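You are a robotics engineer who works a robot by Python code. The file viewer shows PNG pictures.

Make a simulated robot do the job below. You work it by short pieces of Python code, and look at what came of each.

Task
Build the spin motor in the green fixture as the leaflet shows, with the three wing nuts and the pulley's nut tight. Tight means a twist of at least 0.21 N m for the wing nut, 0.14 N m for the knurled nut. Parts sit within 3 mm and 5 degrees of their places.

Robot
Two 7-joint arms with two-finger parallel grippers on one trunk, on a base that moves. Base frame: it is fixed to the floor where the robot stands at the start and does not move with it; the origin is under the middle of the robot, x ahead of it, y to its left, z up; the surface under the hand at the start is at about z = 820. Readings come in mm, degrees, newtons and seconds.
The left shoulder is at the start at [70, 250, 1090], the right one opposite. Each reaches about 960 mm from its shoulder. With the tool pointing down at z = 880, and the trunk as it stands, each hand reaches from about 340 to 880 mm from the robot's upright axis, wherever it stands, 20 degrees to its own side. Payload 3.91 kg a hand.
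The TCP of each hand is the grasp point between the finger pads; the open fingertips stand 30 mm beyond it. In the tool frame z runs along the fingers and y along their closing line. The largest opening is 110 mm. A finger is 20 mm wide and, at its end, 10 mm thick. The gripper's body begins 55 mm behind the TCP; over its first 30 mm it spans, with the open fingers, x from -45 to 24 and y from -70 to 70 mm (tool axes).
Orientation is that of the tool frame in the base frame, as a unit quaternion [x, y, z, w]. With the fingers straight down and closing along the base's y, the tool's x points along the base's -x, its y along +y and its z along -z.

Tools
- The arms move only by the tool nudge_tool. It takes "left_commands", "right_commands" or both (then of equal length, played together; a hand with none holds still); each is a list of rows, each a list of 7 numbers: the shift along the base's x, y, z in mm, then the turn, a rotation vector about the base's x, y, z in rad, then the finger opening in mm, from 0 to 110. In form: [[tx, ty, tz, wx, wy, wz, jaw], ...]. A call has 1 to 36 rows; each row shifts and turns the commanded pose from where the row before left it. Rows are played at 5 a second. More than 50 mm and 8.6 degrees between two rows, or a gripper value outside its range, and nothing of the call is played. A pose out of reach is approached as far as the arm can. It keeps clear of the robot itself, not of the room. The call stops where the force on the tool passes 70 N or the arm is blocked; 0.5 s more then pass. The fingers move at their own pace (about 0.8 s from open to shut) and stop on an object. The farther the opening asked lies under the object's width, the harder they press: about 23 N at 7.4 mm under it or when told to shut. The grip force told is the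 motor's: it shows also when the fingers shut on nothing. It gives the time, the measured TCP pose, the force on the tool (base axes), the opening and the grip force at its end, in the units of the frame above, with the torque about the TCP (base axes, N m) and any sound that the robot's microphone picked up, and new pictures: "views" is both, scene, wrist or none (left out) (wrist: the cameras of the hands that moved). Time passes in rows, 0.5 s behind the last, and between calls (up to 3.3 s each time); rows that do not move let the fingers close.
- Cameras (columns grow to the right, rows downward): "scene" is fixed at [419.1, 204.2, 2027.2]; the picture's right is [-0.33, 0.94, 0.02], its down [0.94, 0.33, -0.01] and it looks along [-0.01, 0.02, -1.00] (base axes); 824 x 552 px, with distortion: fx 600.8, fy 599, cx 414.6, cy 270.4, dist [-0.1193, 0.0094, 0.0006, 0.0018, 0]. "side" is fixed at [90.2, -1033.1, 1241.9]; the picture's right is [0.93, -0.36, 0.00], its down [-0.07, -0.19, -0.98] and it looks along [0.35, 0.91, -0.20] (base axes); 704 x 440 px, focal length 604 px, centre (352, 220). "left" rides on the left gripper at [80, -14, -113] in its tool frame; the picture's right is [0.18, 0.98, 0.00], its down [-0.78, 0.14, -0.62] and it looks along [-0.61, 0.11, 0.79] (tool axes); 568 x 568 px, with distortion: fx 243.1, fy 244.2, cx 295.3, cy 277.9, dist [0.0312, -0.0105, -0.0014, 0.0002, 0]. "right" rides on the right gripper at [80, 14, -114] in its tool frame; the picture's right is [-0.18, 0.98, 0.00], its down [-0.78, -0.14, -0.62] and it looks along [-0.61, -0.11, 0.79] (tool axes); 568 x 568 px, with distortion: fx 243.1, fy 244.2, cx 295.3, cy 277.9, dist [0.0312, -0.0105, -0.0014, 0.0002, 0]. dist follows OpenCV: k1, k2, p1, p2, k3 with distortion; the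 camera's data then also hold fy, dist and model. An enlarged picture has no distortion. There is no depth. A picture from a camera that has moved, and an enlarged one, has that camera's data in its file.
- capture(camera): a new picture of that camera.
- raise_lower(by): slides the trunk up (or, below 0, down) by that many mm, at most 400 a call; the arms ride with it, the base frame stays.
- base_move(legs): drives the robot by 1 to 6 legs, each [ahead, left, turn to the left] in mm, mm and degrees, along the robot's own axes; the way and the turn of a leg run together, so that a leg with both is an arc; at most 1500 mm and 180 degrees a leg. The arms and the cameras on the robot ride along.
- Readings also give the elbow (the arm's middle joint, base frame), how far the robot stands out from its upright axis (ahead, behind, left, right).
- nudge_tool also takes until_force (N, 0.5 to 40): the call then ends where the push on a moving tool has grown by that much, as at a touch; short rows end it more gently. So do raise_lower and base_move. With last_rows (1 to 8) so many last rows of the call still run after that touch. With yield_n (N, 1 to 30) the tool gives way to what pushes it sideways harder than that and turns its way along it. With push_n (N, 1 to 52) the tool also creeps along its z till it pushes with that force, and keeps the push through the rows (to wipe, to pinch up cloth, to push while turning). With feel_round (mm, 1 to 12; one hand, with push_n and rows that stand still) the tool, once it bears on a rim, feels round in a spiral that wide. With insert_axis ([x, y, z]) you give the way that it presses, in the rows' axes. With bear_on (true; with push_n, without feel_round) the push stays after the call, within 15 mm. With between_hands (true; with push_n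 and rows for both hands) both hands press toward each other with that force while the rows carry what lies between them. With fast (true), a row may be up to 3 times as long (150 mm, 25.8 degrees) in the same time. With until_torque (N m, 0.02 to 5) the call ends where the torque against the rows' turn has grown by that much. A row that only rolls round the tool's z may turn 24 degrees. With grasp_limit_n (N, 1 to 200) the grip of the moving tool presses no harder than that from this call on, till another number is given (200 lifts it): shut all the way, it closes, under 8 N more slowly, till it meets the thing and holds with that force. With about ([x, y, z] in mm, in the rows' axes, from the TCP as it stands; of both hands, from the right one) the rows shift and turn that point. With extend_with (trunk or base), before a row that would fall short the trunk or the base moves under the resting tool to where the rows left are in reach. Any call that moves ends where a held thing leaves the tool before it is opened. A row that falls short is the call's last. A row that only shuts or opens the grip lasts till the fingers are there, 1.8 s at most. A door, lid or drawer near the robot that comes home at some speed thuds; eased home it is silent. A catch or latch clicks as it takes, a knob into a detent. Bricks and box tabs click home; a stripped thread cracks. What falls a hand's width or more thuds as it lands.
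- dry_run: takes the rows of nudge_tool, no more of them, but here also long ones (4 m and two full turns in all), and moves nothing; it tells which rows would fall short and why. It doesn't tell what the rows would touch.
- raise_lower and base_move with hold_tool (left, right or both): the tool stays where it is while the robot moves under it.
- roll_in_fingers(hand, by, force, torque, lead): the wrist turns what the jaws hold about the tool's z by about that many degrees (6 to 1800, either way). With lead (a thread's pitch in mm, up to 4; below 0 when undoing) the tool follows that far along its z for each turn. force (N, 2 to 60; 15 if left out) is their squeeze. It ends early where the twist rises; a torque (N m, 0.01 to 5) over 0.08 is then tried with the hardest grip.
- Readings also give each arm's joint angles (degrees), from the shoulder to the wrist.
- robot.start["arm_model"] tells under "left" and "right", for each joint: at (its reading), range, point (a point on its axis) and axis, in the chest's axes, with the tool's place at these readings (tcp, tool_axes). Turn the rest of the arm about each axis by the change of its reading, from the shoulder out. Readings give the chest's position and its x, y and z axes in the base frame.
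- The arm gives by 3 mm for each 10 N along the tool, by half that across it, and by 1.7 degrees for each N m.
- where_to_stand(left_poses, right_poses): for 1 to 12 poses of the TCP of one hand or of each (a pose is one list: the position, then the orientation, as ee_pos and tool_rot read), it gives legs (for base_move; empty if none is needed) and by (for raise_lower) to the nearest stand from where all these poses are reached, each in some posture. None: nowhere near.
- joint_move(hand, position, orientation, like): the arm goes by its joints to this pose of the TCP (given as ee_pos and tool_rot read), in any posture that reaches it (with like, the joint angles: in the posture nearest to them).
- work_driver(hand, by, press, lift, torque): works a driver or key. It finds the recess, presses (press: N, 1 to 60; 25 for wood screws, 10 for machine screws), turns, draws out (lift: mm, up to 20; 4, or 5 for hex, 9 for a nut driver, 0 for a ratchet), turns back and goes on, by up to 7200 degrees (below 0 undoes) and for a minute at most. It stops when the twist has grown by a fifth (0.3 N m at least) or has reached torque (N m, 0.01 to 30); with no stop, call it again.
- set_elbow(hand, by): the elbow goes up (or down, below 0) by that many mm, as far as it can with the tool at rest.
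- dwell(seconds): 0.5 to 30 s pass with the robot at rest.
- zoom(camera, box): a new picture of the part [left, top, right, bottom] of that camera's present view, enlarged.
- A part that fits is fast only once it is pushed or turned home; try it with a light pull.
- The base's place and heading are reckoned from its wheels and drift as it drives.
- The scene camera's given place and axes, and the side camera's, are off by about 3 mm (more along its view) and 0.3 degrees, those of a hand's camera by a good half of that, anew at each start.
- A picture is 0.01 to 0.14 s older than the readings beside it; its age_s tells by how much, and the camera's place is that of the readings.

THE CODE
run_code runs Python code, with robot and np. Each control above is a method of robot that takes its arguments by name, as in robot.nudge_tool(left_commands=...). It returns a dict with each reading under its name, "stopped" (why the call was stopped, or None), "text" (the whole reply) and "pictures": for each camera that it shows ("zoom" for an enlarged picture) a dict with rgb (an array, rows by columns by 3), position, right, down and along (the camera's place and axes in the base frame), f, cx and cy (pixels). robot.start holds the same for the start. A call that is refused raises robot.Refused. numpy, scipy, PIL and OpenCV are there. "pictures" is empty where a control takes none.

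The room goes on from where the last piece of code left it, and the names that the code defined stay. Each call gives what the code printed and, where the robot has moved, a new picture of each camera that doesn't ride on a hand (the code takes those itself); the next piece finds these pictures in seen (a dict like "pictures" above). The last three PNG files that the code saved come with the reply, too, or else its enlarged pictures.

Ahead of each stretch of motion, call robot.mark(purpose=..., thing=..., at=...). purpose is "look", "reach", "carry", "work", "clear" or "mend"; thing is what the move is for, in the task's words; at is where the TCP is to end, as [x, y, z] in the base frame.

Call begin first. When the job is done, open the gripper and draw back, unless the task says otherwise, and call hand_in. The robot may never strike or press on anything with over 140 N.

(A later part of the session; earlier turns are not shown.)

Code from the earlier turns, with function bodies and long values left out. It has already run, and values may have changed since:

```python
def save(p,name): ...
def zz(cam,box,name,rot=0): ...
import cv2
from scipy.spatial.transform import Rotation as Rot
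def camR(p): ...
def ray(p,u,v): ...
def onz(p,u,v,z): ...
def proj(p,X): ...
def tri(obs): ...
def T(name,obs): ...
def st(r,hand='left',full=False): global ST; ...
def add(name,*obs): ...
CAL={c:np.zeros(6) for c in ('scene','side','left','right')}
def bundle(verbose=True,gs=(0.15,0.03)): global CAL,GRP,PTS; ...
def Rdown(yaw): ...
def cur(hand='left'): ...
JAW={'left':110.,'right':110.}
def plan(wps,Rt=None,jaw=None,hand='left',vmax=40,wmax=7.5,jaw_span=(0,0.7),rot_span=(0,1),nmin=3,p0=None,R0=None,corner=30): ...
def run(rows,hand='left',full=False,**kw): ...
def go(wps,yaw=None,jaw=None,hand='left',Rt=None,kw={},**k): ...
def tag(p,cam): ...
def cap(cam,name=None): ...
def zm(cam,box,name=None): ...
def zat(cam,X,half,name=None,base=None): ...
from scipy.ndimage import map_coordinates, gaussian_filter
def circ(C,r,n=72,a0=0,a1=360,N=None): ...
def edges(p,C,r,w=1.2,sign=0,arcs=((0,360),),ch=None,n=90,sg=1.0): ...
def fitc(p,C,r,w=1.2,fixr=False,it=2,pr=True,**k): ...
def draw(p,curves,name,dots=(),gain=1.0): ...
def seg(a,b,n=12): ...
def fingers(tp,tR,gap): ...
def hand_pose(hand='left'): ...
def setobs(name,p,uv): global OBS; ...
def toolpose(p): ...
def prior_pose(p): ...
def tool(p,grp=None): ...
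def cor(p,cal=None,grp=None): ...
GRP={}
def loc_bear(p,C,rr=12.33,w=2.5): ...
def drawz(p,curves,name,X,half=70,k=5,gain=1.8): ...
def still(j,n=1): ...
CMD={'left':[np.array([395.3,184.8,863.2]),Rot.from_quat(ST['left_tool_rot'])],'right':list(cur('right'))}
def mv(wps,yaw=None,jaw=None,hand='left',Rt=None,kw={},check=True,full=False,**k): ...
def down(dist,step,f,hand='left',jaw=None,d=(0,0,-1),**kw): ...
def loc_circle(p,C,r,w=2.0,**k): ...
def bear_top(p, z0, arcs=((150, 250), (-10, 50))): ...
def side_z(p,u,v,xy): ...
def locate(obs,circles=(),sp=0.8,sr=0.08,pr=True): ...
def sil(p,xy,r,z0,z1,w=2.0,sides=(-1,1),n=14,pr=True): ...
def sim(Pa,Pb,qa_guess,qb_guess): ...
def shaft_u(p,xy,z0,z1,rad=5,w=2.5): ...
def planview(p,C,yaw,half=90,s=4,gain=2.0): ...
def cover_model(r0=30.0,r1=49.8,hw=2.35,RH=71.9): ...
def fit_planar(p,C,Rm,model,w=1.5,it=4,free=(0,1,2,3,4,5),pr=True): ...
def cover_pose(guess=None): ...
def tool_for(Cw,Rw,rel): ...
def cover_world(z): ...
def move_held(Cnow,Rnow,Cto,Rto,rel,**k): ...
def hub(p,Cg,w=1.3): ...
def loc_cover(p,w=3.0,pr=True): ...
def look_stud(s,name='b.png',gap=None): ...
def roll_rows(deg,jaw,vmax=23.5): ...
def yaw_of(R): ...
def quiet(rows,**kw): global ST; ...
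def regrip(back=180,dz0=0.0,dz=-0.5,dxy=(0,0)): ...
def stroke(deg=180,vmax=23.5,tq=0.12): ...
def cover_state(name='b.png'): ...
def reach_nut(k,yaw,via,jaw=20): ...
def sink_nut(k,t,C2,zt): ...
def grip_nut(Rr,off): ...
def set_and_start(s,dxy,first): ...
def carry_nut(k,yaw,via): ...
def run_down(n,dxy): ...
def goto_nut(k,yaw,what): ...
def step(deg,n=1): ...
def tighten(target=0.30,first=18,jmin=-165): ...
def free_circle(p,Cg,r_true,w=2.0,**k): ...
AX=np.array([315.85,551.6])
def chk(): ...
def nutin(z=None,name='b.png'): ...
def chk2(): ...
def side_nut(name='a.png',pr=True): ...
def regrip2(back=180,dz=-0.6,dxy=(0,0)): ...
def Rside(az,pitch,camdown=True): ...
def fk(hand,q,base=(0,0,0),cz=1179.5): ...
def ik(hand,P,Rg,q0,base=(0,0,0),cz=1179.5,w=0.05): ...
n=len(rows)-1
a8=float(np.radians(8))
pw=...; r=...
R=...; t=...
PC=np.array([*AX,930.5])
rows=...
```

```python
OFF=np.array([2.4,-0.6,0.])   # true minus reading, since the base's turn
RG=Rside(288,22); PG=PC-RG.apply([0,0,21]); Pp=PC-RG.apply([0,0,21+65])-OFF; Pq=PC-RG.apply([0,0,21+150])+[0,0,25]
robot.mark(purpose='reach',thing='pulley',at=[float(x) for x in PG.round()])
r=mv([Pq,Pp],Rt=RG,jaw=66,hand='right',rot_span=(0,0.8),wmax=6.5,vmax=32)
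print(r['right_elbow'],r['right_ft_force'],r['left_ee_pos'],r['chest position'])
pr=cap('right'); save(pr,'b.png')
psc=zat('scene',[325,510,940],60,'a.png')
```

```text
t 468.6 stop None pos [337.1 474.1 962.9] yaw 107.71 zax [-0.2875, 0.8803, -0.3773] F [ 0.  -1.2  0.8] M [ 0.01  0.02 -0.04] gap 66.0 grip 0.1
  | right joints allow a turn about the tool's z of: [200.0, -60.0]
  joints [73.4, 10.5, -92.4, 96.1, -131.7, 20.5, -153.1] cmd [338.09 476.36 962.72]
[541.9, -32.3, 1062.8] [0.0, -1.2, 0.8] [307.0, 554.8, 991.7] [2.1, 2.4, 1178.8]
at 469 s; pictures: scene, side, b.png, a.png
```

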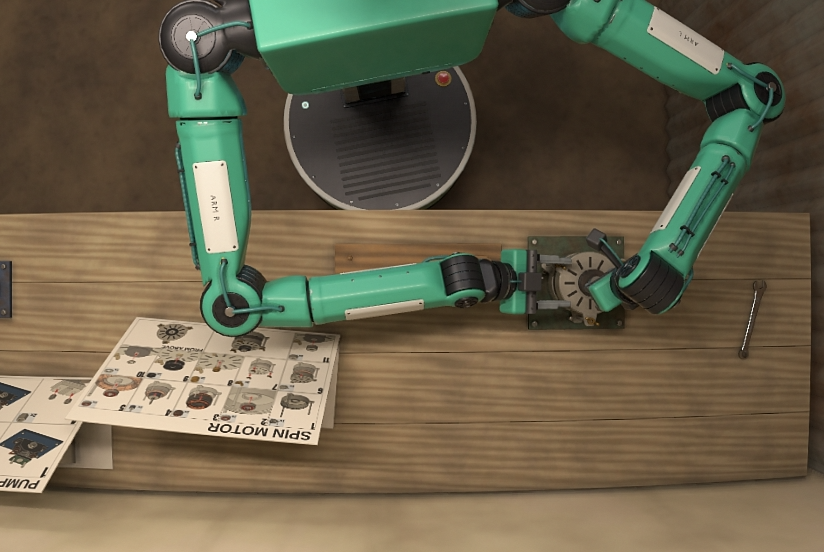

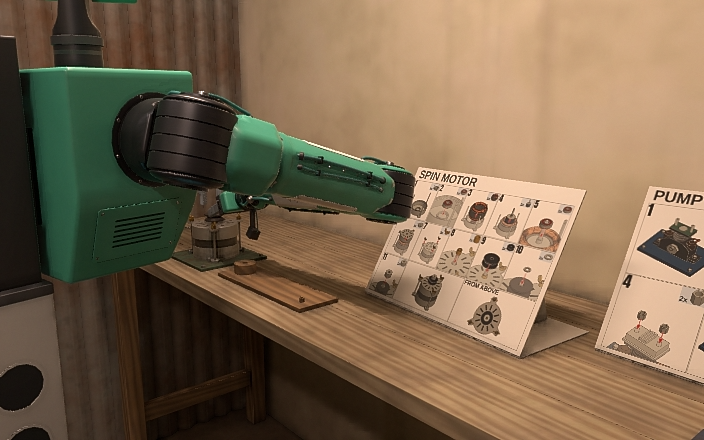

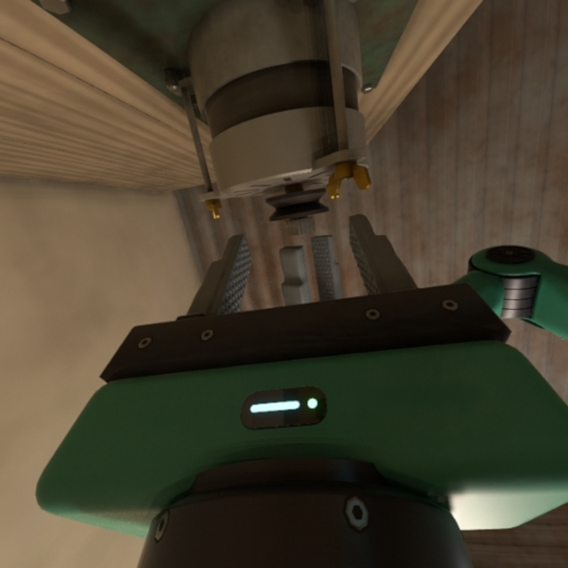

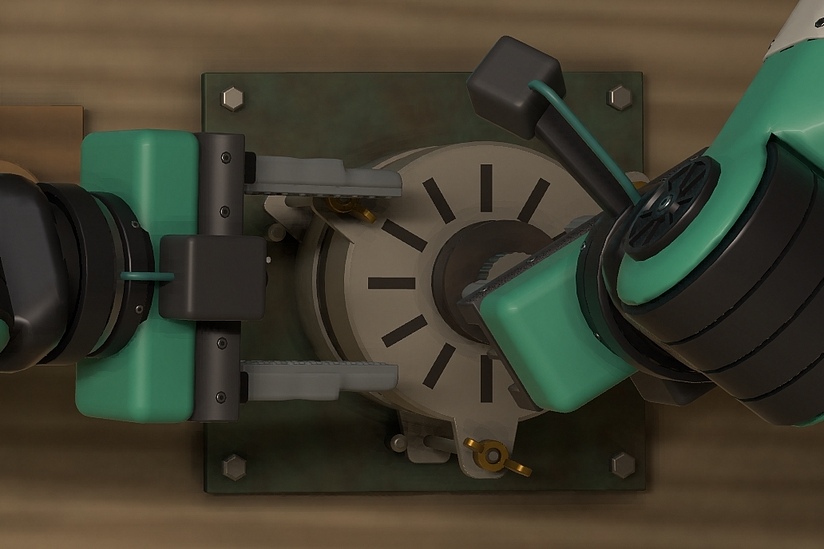

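```python
pr=zm('right',[200,130,400,330])
t,R=tool(pr); print('right tool',t,R.apply([0,0,1]))
GRP[pr['grp']]=np.r_[OFF,0,0,0]
t,R=tool(pr)
cur_=[circ([*AX,z],25.8,40) for z in (921.5,939.2)]+[circ([*AX,953.2],13,24),circ([*AX,913.2],55,90)]+fingers(t,R,66)
drawz(pr,cur_,'a.png',[*AX,935],half=150,k=2,gain=1.6)
ps=zat('side',[325,510,935],30)
drawz(ps,cur_,'b.png',[320,530,940],half=150,k=2,gain=1.8)
pl=zm('left',[130,20,430,320],'c.png')
```

```text
right tool [337.92 474.42 962.97] [-0.29  0.88 -0.38]
at 469 s; pictures: a.png, b.png, c.png
```

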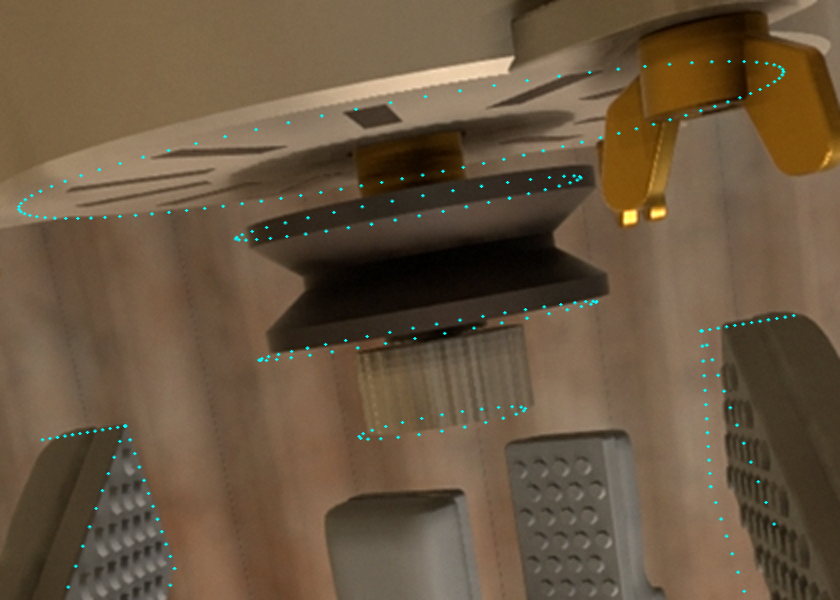

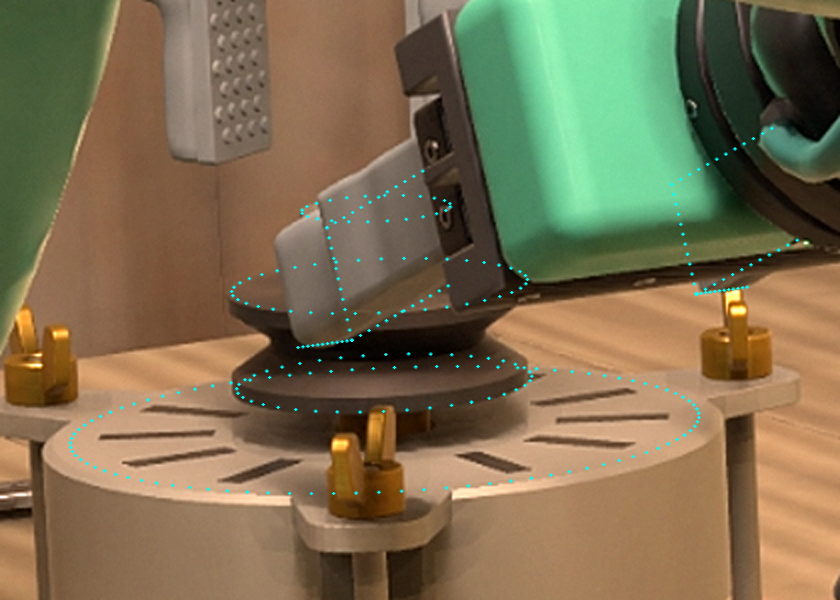

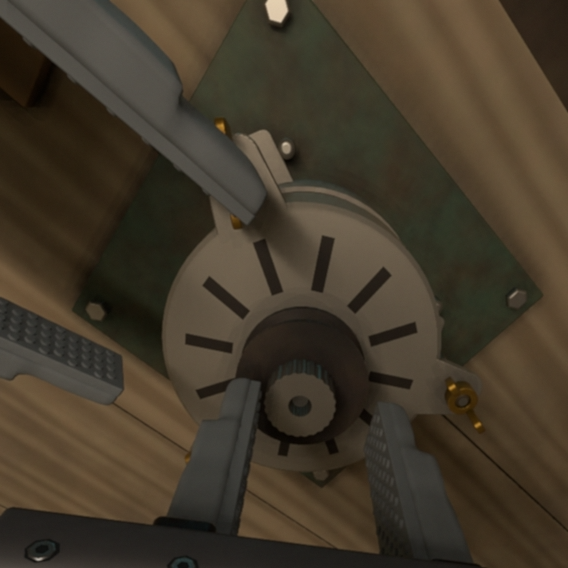

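```python
dR=PG-t; print(dR)
n=14
k=np.arange(n)+.5; w=np.minimum(1,np.minimum(k,n-k)/2.0); u=np.r_[0,np.cumsum(w)]/w.sum()
rr=[[*map(float,dR*(u[i+1]-u[i])),0,0,0,float(66-4*u[i+1])] for i in range(n)]
ul=np.clip(u/0.4,0,1); uz=np.clip((u-0.2)/0.8,0,1)
ll=[[float(5.0*(ul[i+1]-ul[i])),float(-2.0*(ul[i+1]-ul[i])),float(-19.0*(uz[i+1]-uz[i])),0,0,float(np.radians(-9)*(ul[i+1]-ul[i])),float(38-2*uz[i+1])] for i in range(n)]
d=robot.dry_run(left_commands=ll,right_commands=rr)['text']; print(d)
if 'fall short' not in d:
    r=robot.nudge_tool(left_commands=ll,right_commands=rr,until_force=5); ST=r; JAW['left']=36.; JAW['right']=62.
    print(r['text'])
    pl=zm('left',[130,20,430,320],'c.png')
    pr=zm('right',[170,130,400,360],'a.png')
    ps=zat('side',[320,540,935],24,'b.png')
```

```text
[-18.45  59.26 -24.61]
every row is in reach
time_s: 472.2
left_ee_pos: [311.8, 551.7, 973.6]
left_tool_rot: [-0.357, 0.934, -0.002, -0.004]
left_ft_force: [0.0, 0.1, 0.2]
left_moment: [0.04, 0.02, 0.01]
left_finger_gap: 36.6
left_grip_force: 0.0
left_joint angles: [68.2, 56.6, -64.2, 108.3, 81.3, -100.6, 59.5]
left_elbow: [-42.2, 641.3, 1098.9]
right_ee_pos: [319.1, 532.6, 938.9]
right_tool_rot: [0.673, -0.487, -0.45, -0.328]
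right_ft_force: [-0.2, -0.4, -0.5]
right_moment: [-0.01, 0.0, -0.01]
right_finger_gap: 62.3
right_grip_force: 0.1
right_joint angles: [73.8, 1.2, -95.7, 84.3, -130.7, 16.5, -153.3]
right_elbow: [510.6, 24.6, 1062.2]
left joints allow a turn about the tool's z of: [230.0, -110.0]
right joints allow a turn about the tool's z of: [170.0, -60.0]
trunk travel left (down, up): [-612.0, 328.0]
robot x, y, heading: [-1.1, -1.6, 30.5]
stands out: [607.0, 290.0, 658.0, 312.0]
chest position: [2.0, 2.6, 1178.8]
chest axes: [[0.8604, 0.5096, -0.002], [-0.5096, 0.8604, -0.0008], [0.0012, 0.0017, 1.0]]
at 472 s; pictures: scene, side, c.png, a.png, b.png
```

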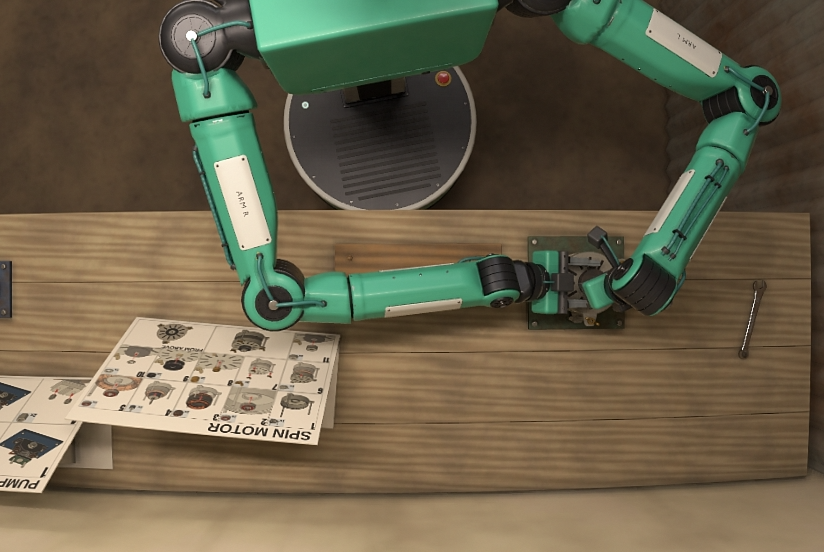

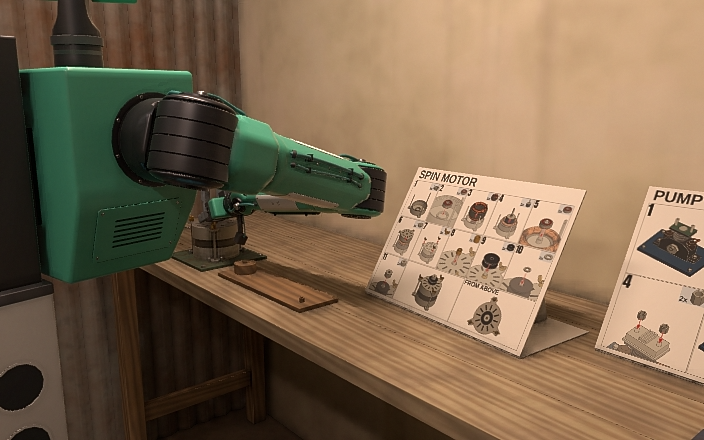

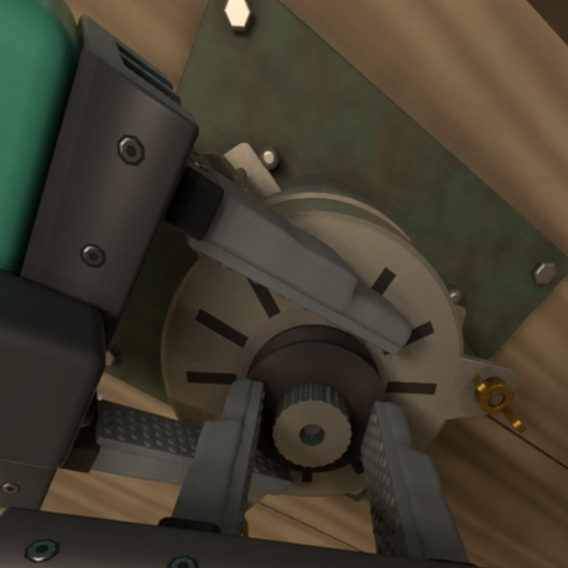

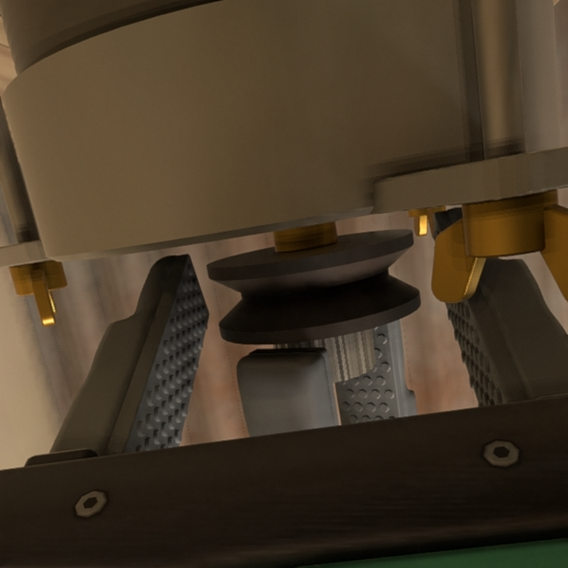

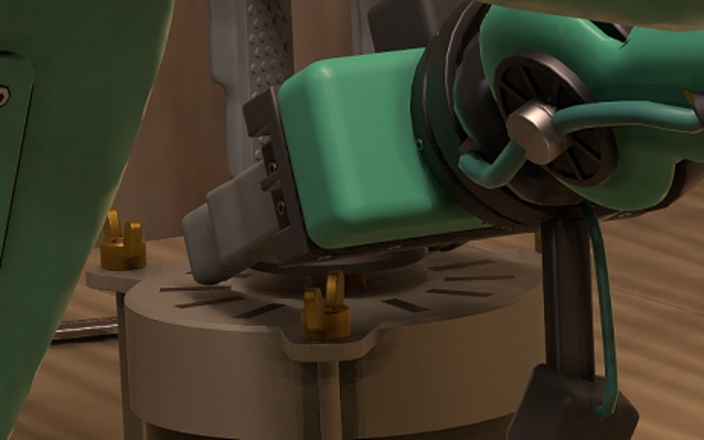

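```python
nt,r2=nutin(19.8,'b.png')
GRP[pr['grp']]=np.r_[OFF,0,0,0]
t,R=tool(pr); print('right',t,'pulley in tool',R.inv().apply(PC-t))
cur_=[circ([*AX,z],25.8,50) for z in (921.5,939.2)]+fingers(t,R,62.3)
drawz(pr,cur_,'a.png',[*AX,930],half=140,k=2,gain=1.8)
drawz(ps,cur_,'c.png',[310,540,930],half=140,k=2,gain=1.8)
```

```text
fit [314.31 552.53 953.84] r 4.30 mad 0.04 n 90 uv [266.84 308.55]
fit [314.32 552.55 953.84] r 12.89 mad 0.14 n 34 uv [266.91 308.72]
tool [312.96 552.2  973.63] nut in tool [-1.45 -0.6  19.79] [-1.43 -0.61 19.79]
right [321.55 533.12 938.73] pulley in tool [ 0.27 -0.31 21.02]
at 472 s; pictures: b.png, a.png, c.png
```

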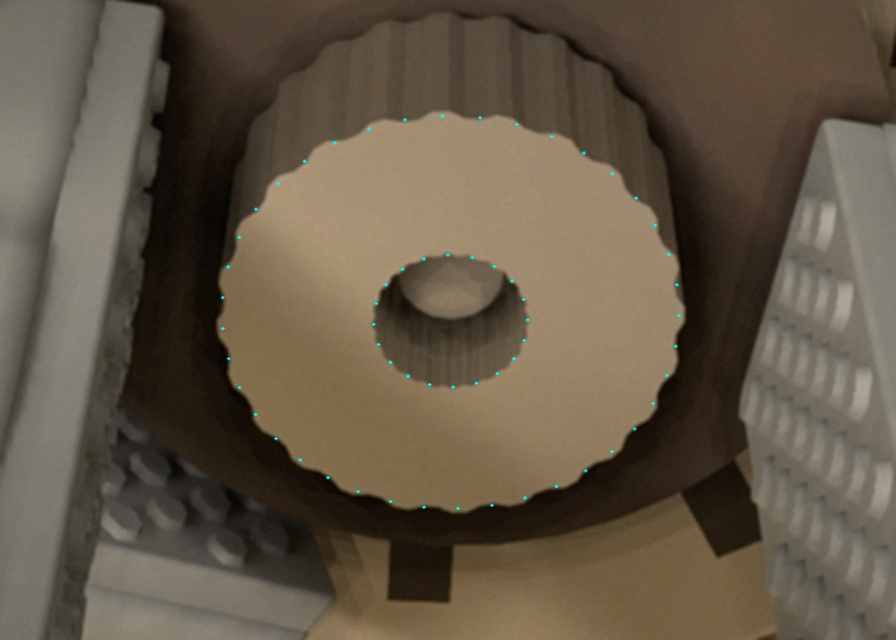

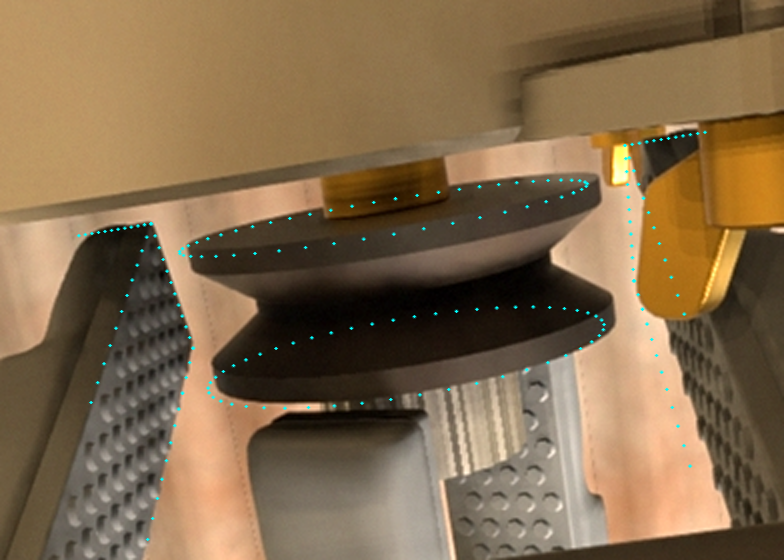

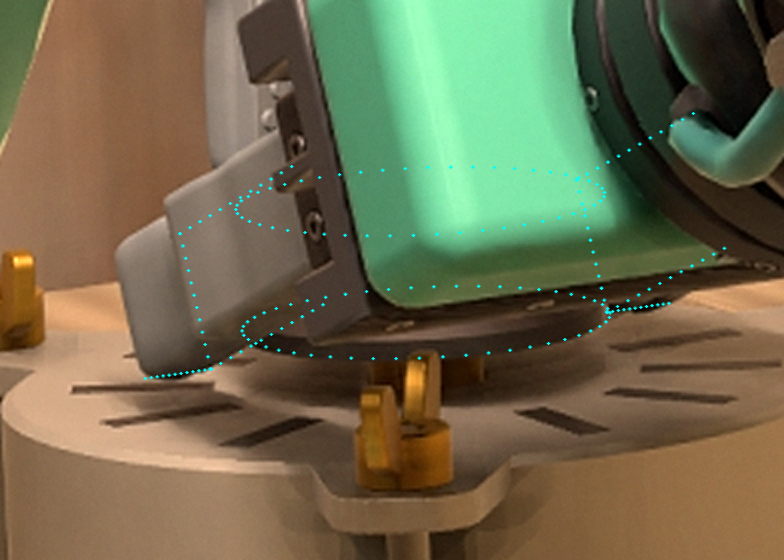

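```python
robot.mark(purpose='work',thing='knurled nut',at=[315.9,551.6,973])
def show2(r): print('t',r['time_s'],'L yaw %.1f'%yaw_of(cur()[1]),'M',r['left_moment'],'F',r['left_ft_force'],'gap',r['left_finger_gap'],r['left_grip_force'],'| R M',r['right_moment'],'F',r['right_ft_force'],'gap',r['right_finger_gap'],r['right_grip_force'],r['stopped'])
r=robot.nudge_tool(left_commands=[[0.9,0.25,0,0,0,0,30.],[0,0,0,0,0,0,0.]],right_commands=[[0,0,0,0,0,0,55.],[0,0,0,0,0,0,0.]]); ST=r; JAW['left']=0.; JAW['right']=0.
show2(r)
M0=np.array(r['right_moment']); 
pl0=zm('left',[230,150,370,290],'a.png'); pr0=zm('right',[210,150,380,320],'b.png')
```

```text
t 473.6 L yaw 41.8 M [0.06, -0.01, 0.0] F [1.3, 0.4, 0.4] gap 24.9 23.0 | R M [0.03, -0.03, 0.02] F [-0.2, -1.0, 0.1] gap 50.7 22.8 None
at 474 s; pictures: scene, side, a.png, b.png
```

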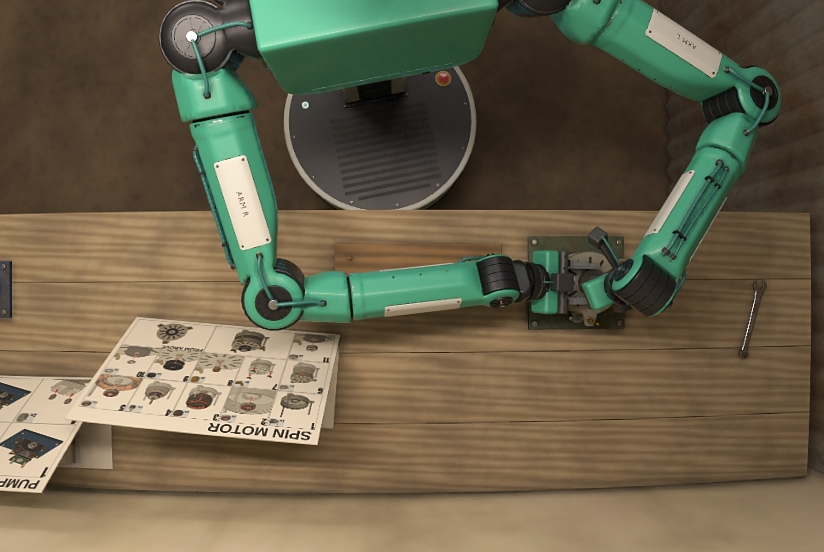

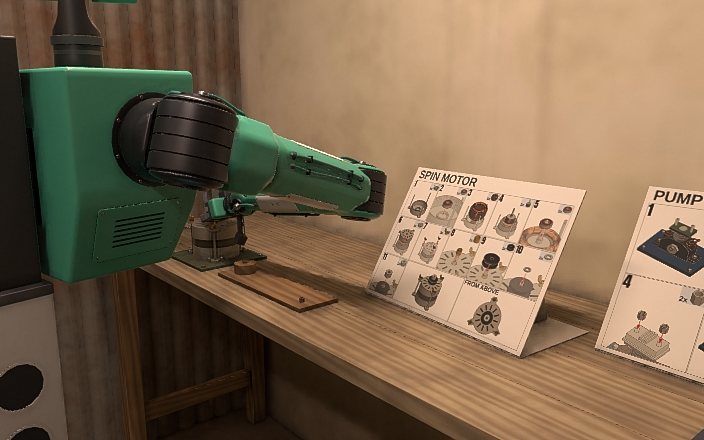

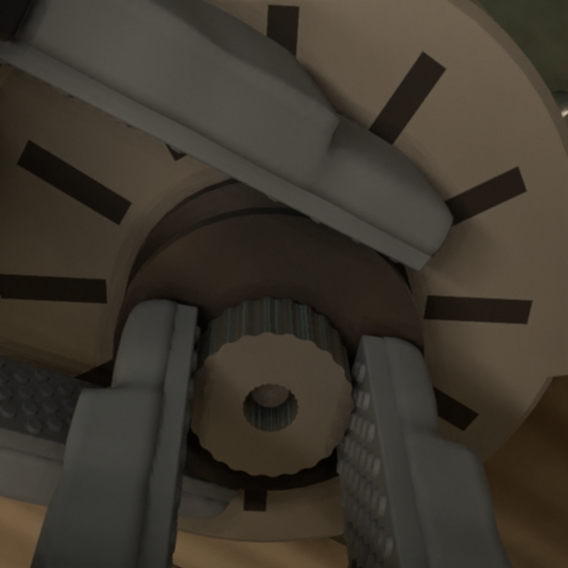

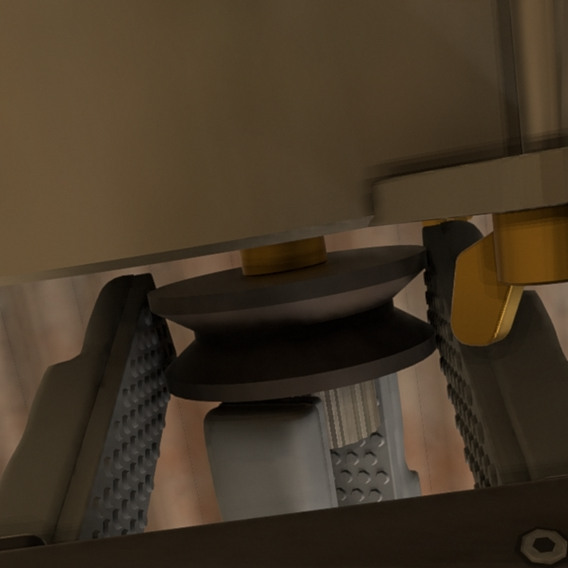

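```python
def step2(deg,n):
    global ST
    rows=[[0,0,0,0,0,float(-np.radians(deg/n)),0.]]*n+still(0,2)
    r=quiet(rows); show2(r); return r['left_moment'][2]
m=step2(16,4)
pl1=zm('left',[230,150,370,290],'a.png'); pr1=zm('right',[210,150,380,320],'b.png')
```

```text
t 474.9 L yaw 25.9 M [0.12, -0.02, 0.04] F [-1.3, 0.8, -0.2] gap 24.9 23.0 | R M [0.04, -0.01, -0.01] F [0.4, 0.4, 0.4] gap 50.7 23.1 None
at 475 s; pictures: scene, side, a.png, b.png
```

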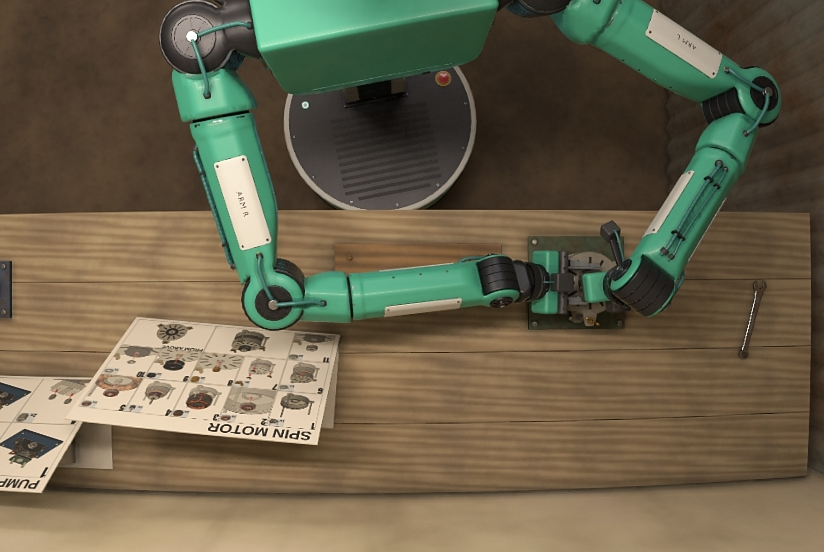

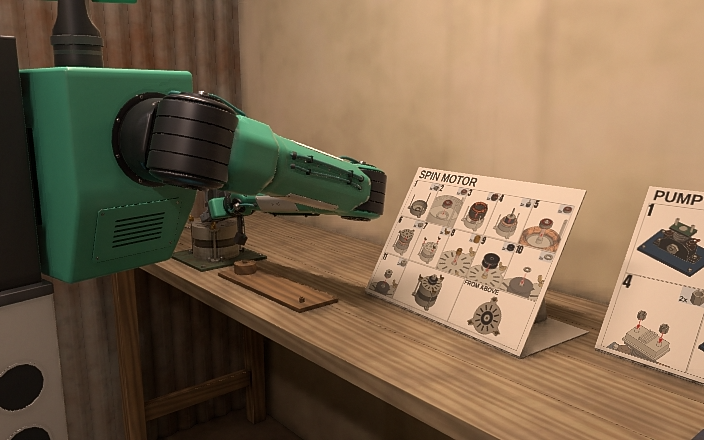

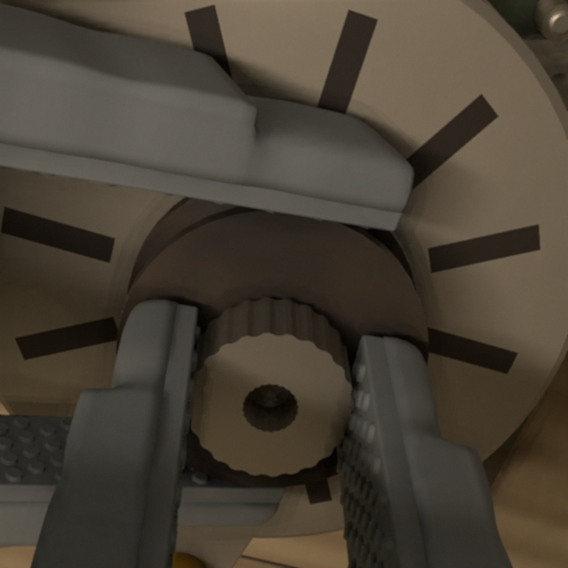

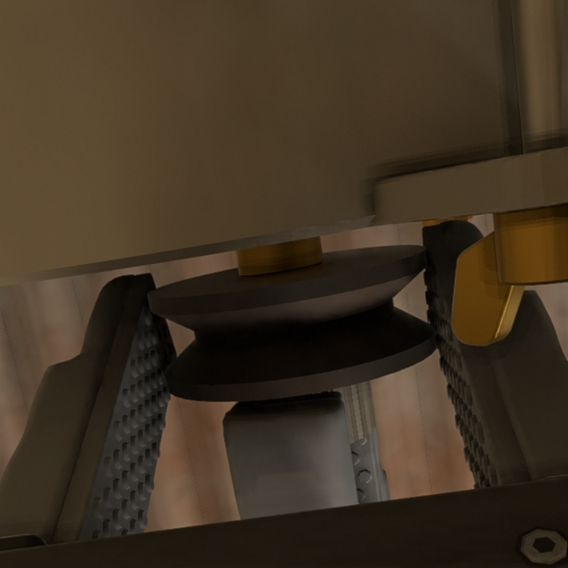

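```python
rows=[[0,0,0,0,0,float(-np.radians(4)),0.]]*12
r=quiet(rows,until_torque=0.10); show2(r)
pl2=zm('left',[230,150,370,290],'a.png'); pr2=zm('right',[210,150,380,320],'b.png')
```

```text
t 477.6 L yaw -21.9 M [-0.01, -0.05, 0.02] F [-0.3, -0.7, 0.3] gap 24.9 22.6 | R M [-0.01, 0.02, 0.01] F [0.2, -0.6, 0.2] gap 50.7 23.2 None
at 478 s; pictures: scene, side, a.png, b.png
```

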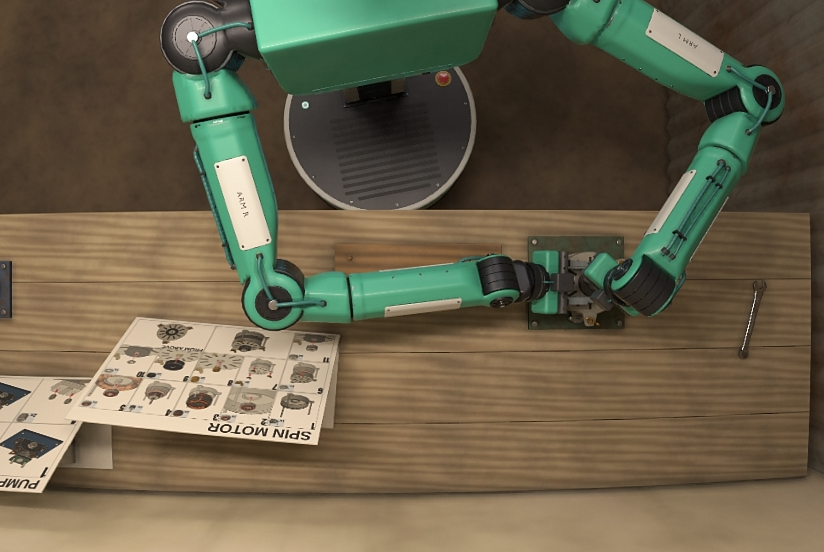

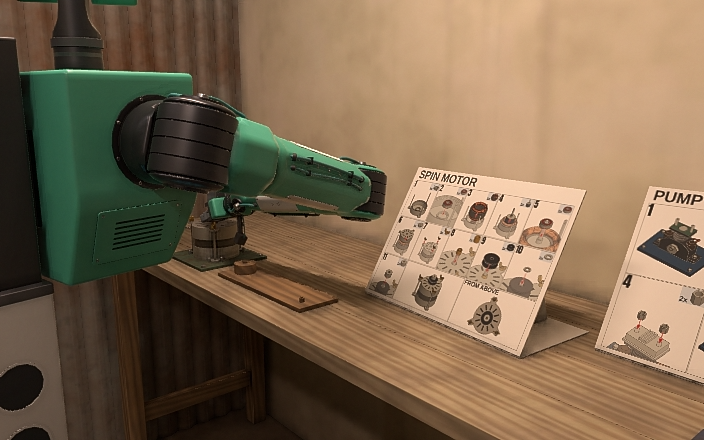

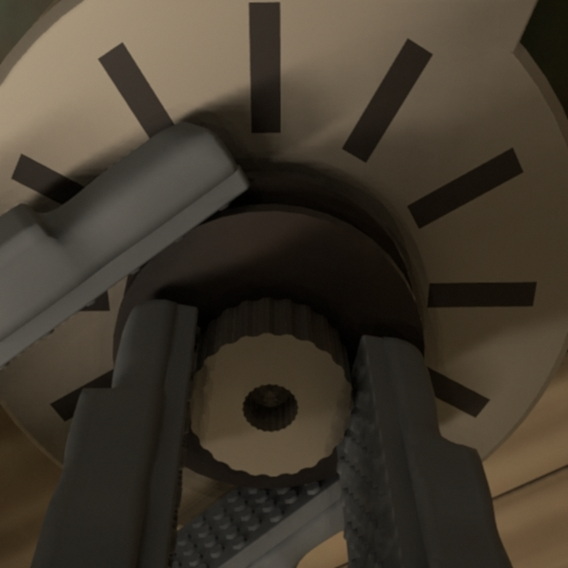

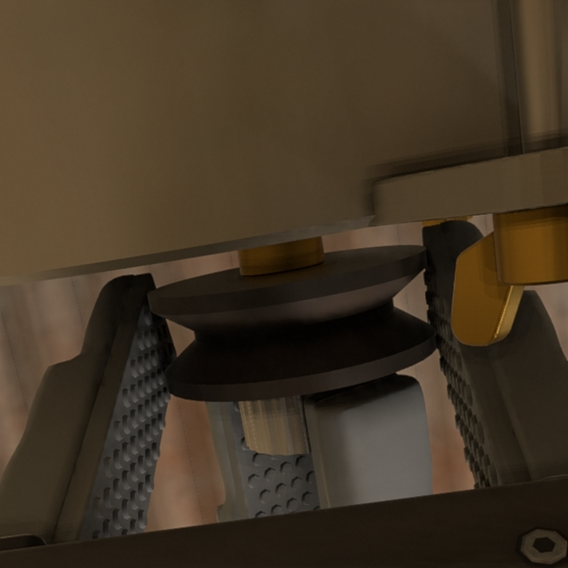

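```python
def bore(p=None,name='a.png',gain=3.0,zt=19.8):
    if p is None:
        t0,R0=cur(); p=zat('left',t0+R0.apply([0,0,zt]),24)
    t,R=tool(p); G=t+R.apply([-0.6,0,zt])
    C,r_,uv=fitc(p,G,4.28,w=1.5,it=4,pr=False)
    q=cor(p); sc=np.linalg.norm(proj(q,C+[1,0,0])-proj(q,C))
    k=max(1,int(round(40/sc))); half=int(7*sc)
    u,v=uv; im=p['rgb'][max(0,int(v-half)):int(v+half),max(0,int(u-half)):int(u+half)].astype(float)
    im=np.clip(im*(130/np.percentile(im,70)),0,255).astype(np.uint8); im=cv2.resize(im,(450,450),interpolation=cv2.INTER_CUBIC)
    # profile over depth of the tip's far rim (r=3)
    g=gaussian_filter(p['rgb'].astype(float).mean(2),1.0); far=-R.apply([1,0,0]); sd=R.apply([0,1,0])
    ds=np.linspace(2,8,121); D=0
    for a in np.radians(np.linspace(-30,30,21)):
        X=C+3.0*(far*np.cos(a)+sd*np.sin(a))+np.outer(ds,[0,0,-1]); w=proj(q,X)
        D=D+map_coordinates(g,[w[:,1],w[:,0]],order=3,prefilter=False)
    dD=np.gradient(D); i=np.argmax(np.abs(dD))
    print('bore r %.2f'%r_,'in tool',R.inv().apply(C-t).round(2),'tip rim depth %.2f'%ds[i],'strength %.1f'%dD[i])
    return im
ims=[bore(p) for p in (pl,pl0,pl1,pl2)]+[bore()]
save(np.vstack([np.hstack(ims[:3]),np.hstack(ims[3:]+[ims[0]*0])]),'a.png')
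```

```text
bore r 4.21 in tool [-1.31 -0.74 19.79] tip rim depth 5.25 strength 5.6
bore r 4.28 in tool [-0.28  0.16 19.8 ] tip rim depth 5.25 strength 21.4
bore r 4.26 in tool [-0.34  0.16 19.8 ] tip rim depth 5.35 strength 11.9
bore r 4.26 in tool [-0.32  0.15 19.8 ] tip rim depth 5.35 strength 10.2
bore r 4.32 in tool [-0.37  0.21 19.8 ] tip rim depth 5.35 strength 59.6
at 478 s; pictures: a.png
```

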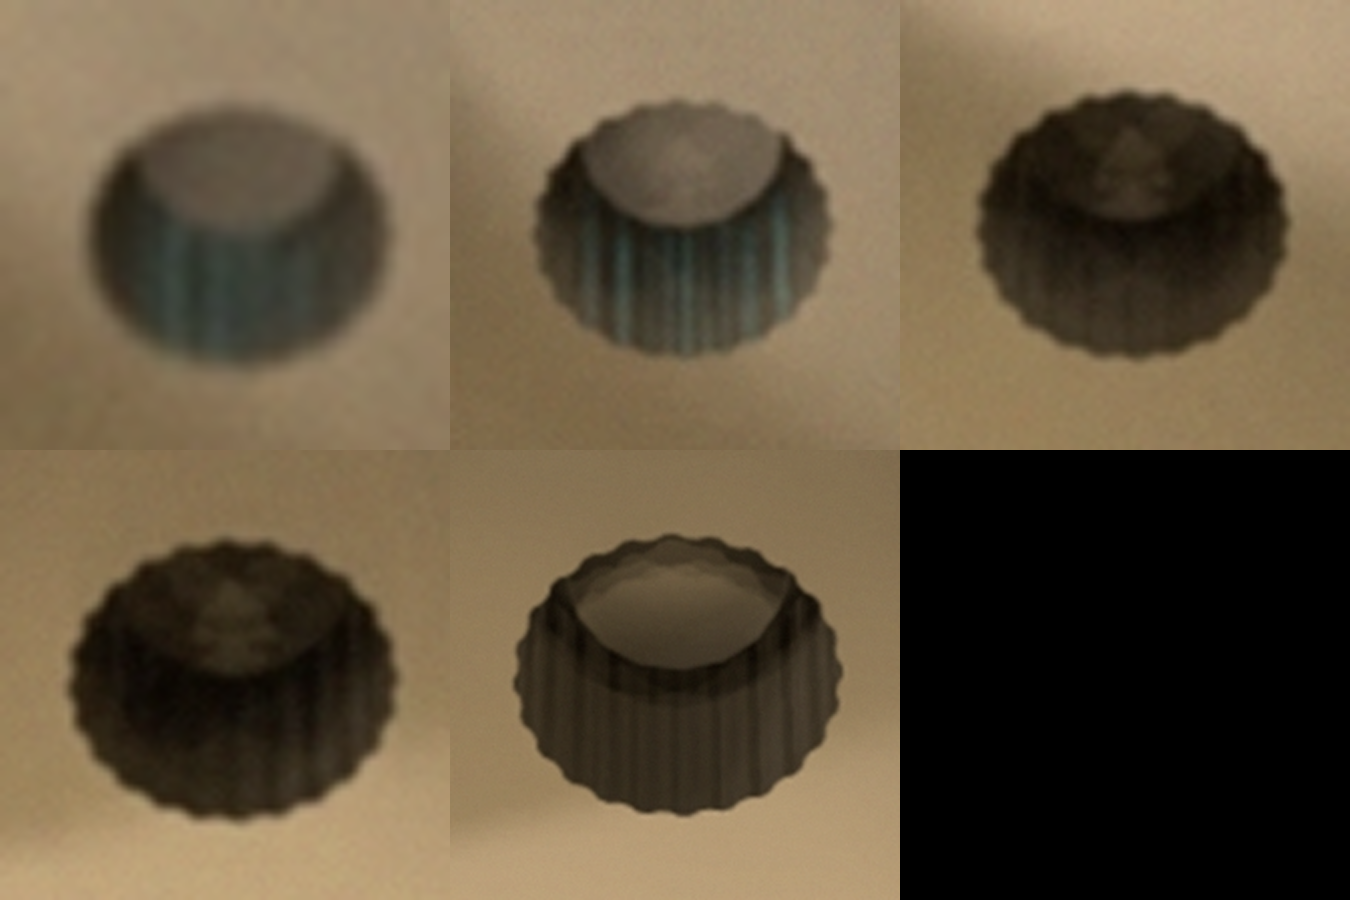

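```python
def both(ll,rr,**kw):
    global ST
    n=max(len(ll),len(rr)); ll=ll+still(ll[-1][6],n-len(ll)); rr=rr+still(rr[-1][6],n-len(rr))
    r=robot.nudge_tool(left_commands=ll,right_commands=rr,**kw); ST=r; JAW['left']=ll[-1][6]; JAW['right']=rr[-1][6]
    for line in r['text'].split('\n'):
        if not line.startswith(('time_s','left_','right_','trunk','robot x','stands','chest','left joints allow','right joints allow')): print('  |',line)
    show2(r); return r
ll=still(31,1)+roll_rows(-76,31)+still(0,1)
rr=still(0,1)+[[0,0,-0.5,0,0,0,0.]]*4
r=both(ll,rr)
print(r['right_ee_pos'],r['left_ee_pos'])
im=bore(); 
pr3=zm('right',[210,150,380,320],'b.png')
```

```text
t 480.0 L yaw 54.0 M [0.0, 0.04, 0.05] F [-1.2, 0.3, 3.0] gap 24.6 23.0 | R M [0.11, 0.01, -0.01] F [1.1, 0.6, 4.6] gap 50.7 23.2 None
[319.4, 532.6, 938.6] [314.7, 552.4, 973.0]
bore r 4.31 in tool [ 0.21  0.13 19.81] tip rim depth 5.30 strength 100.6
at 480 s; pictures: scene, side, b.png
```

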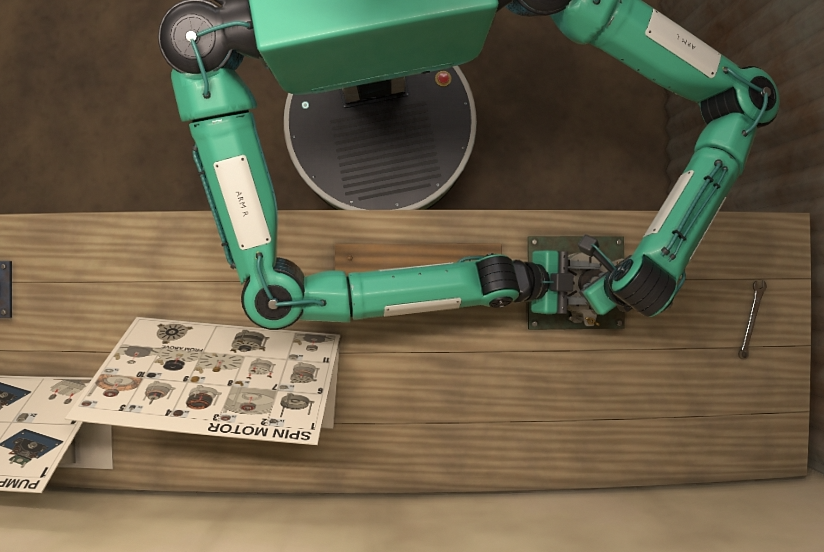

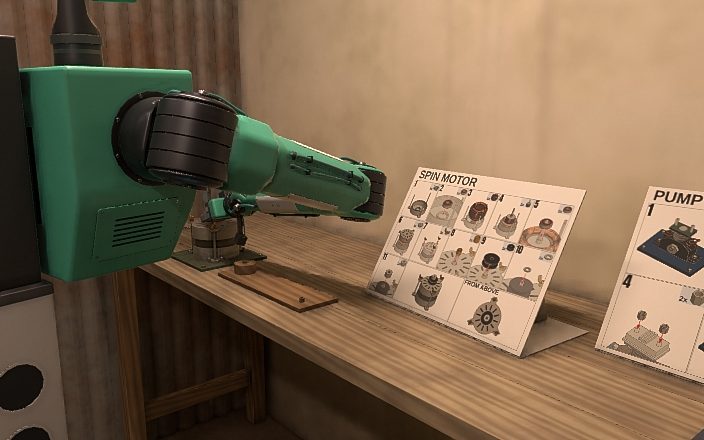

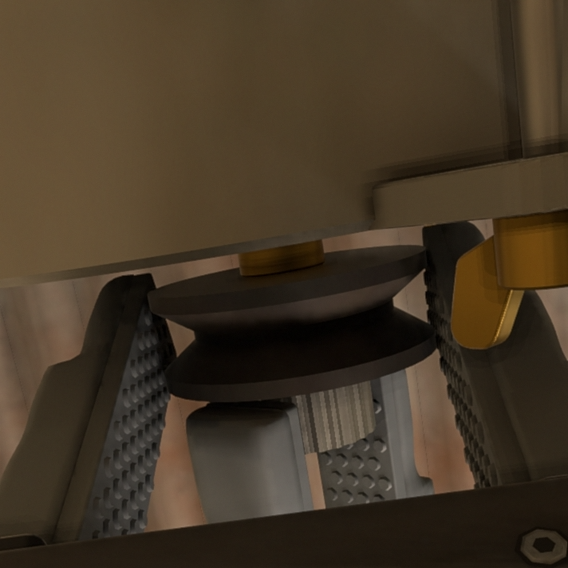

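```python
ll=still(0,2)+[[0,0,0,0,0,float(-np.radians(76/13)),0.]]*13
rr=[[0,0,-1.0,0,0,0,0.]]*2
r=both(ll,rr,until_torque=0.12)
print(r['right_ee_pos'],r['left_ee_pos'])
im=bore(); save(im,'a.png')
pr4=zm('right',[210,150,380,320],'b.png')
```

```text
| stopped in row 4 (left hand): the torque grew by the amount asked; the commanded pose is now the measured one
t 481.4 L yaw 48.3 M [-0.02, 0.07, -0.04] F [-2.6, -0.1, 2.3] gap 24.6 23.0 | R M [0.0, 0.02, -0.06] F [1.2, 1.0, 0.2] gap 50.7 23.1 stopped in row 4 (left hand): the torque grew by the amount asked; the commanded pose is now the measured one
[318.5, 533.9, 938.1] [314.5, 551.5, 973.0]
bore r 4.30 in tool [ 0.21  0.14 19.81] tip rim depth 5.35 strength 105.1
at 481 s; pictures: scene, side, a.png, b.png
```

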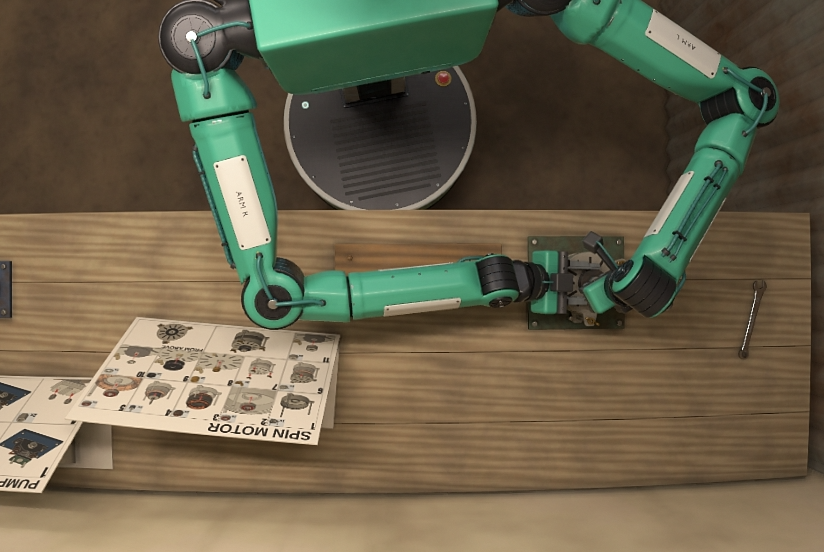

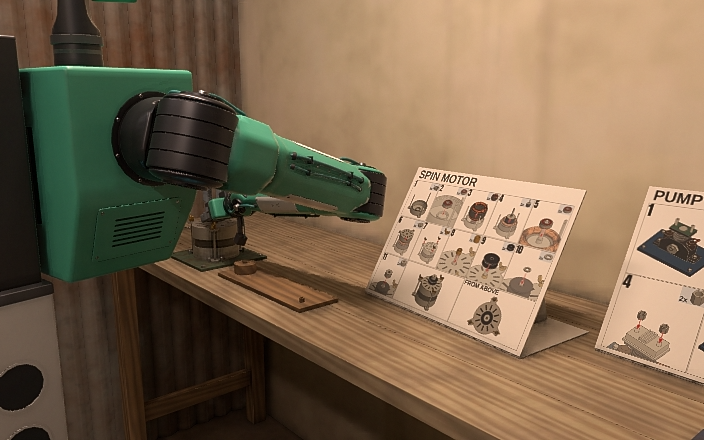

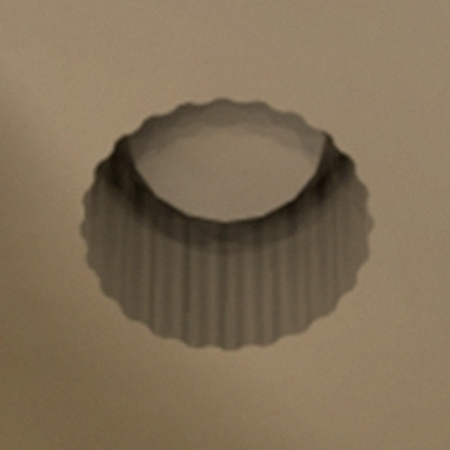

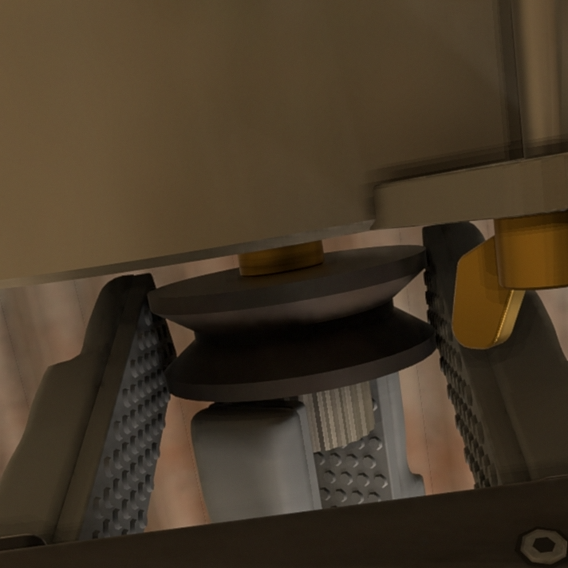

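```python
ll=still(0,2)+[[0,0,0,0,0,float(-np.radians(4)),0.]]*4+still(0,2)
rr=[[0,0,-2.2,0,0,0,0.]]*2
r=both(ll,rr)
print(r['right_ee_pos'],r['left_ee_pos'])
im2=bore(); save(np.hstack([im,im2]),'a.png')
pr5=zm('right',[210,150,380,320],'b.png')
```

```text
t 483.0 L yaw 32.5 M [-0.05, 0.02, 0.07] F [-1.5, -1.7, 1.6] gap 24.6 23.2 | R M [0.11, 0.05, -0.04] F [1.7, 0.5, 9.0] gap 50.7 23.1 None
[318.3, 533.8, 937.8] [314.2, 551.4, 972.9]
bore r 4.31 in tool [ 0.22  0.14 19.81] tip rim depth 5.30 strength 66.6
at 483 s; pictures: scene, side, a.png, b.png
```

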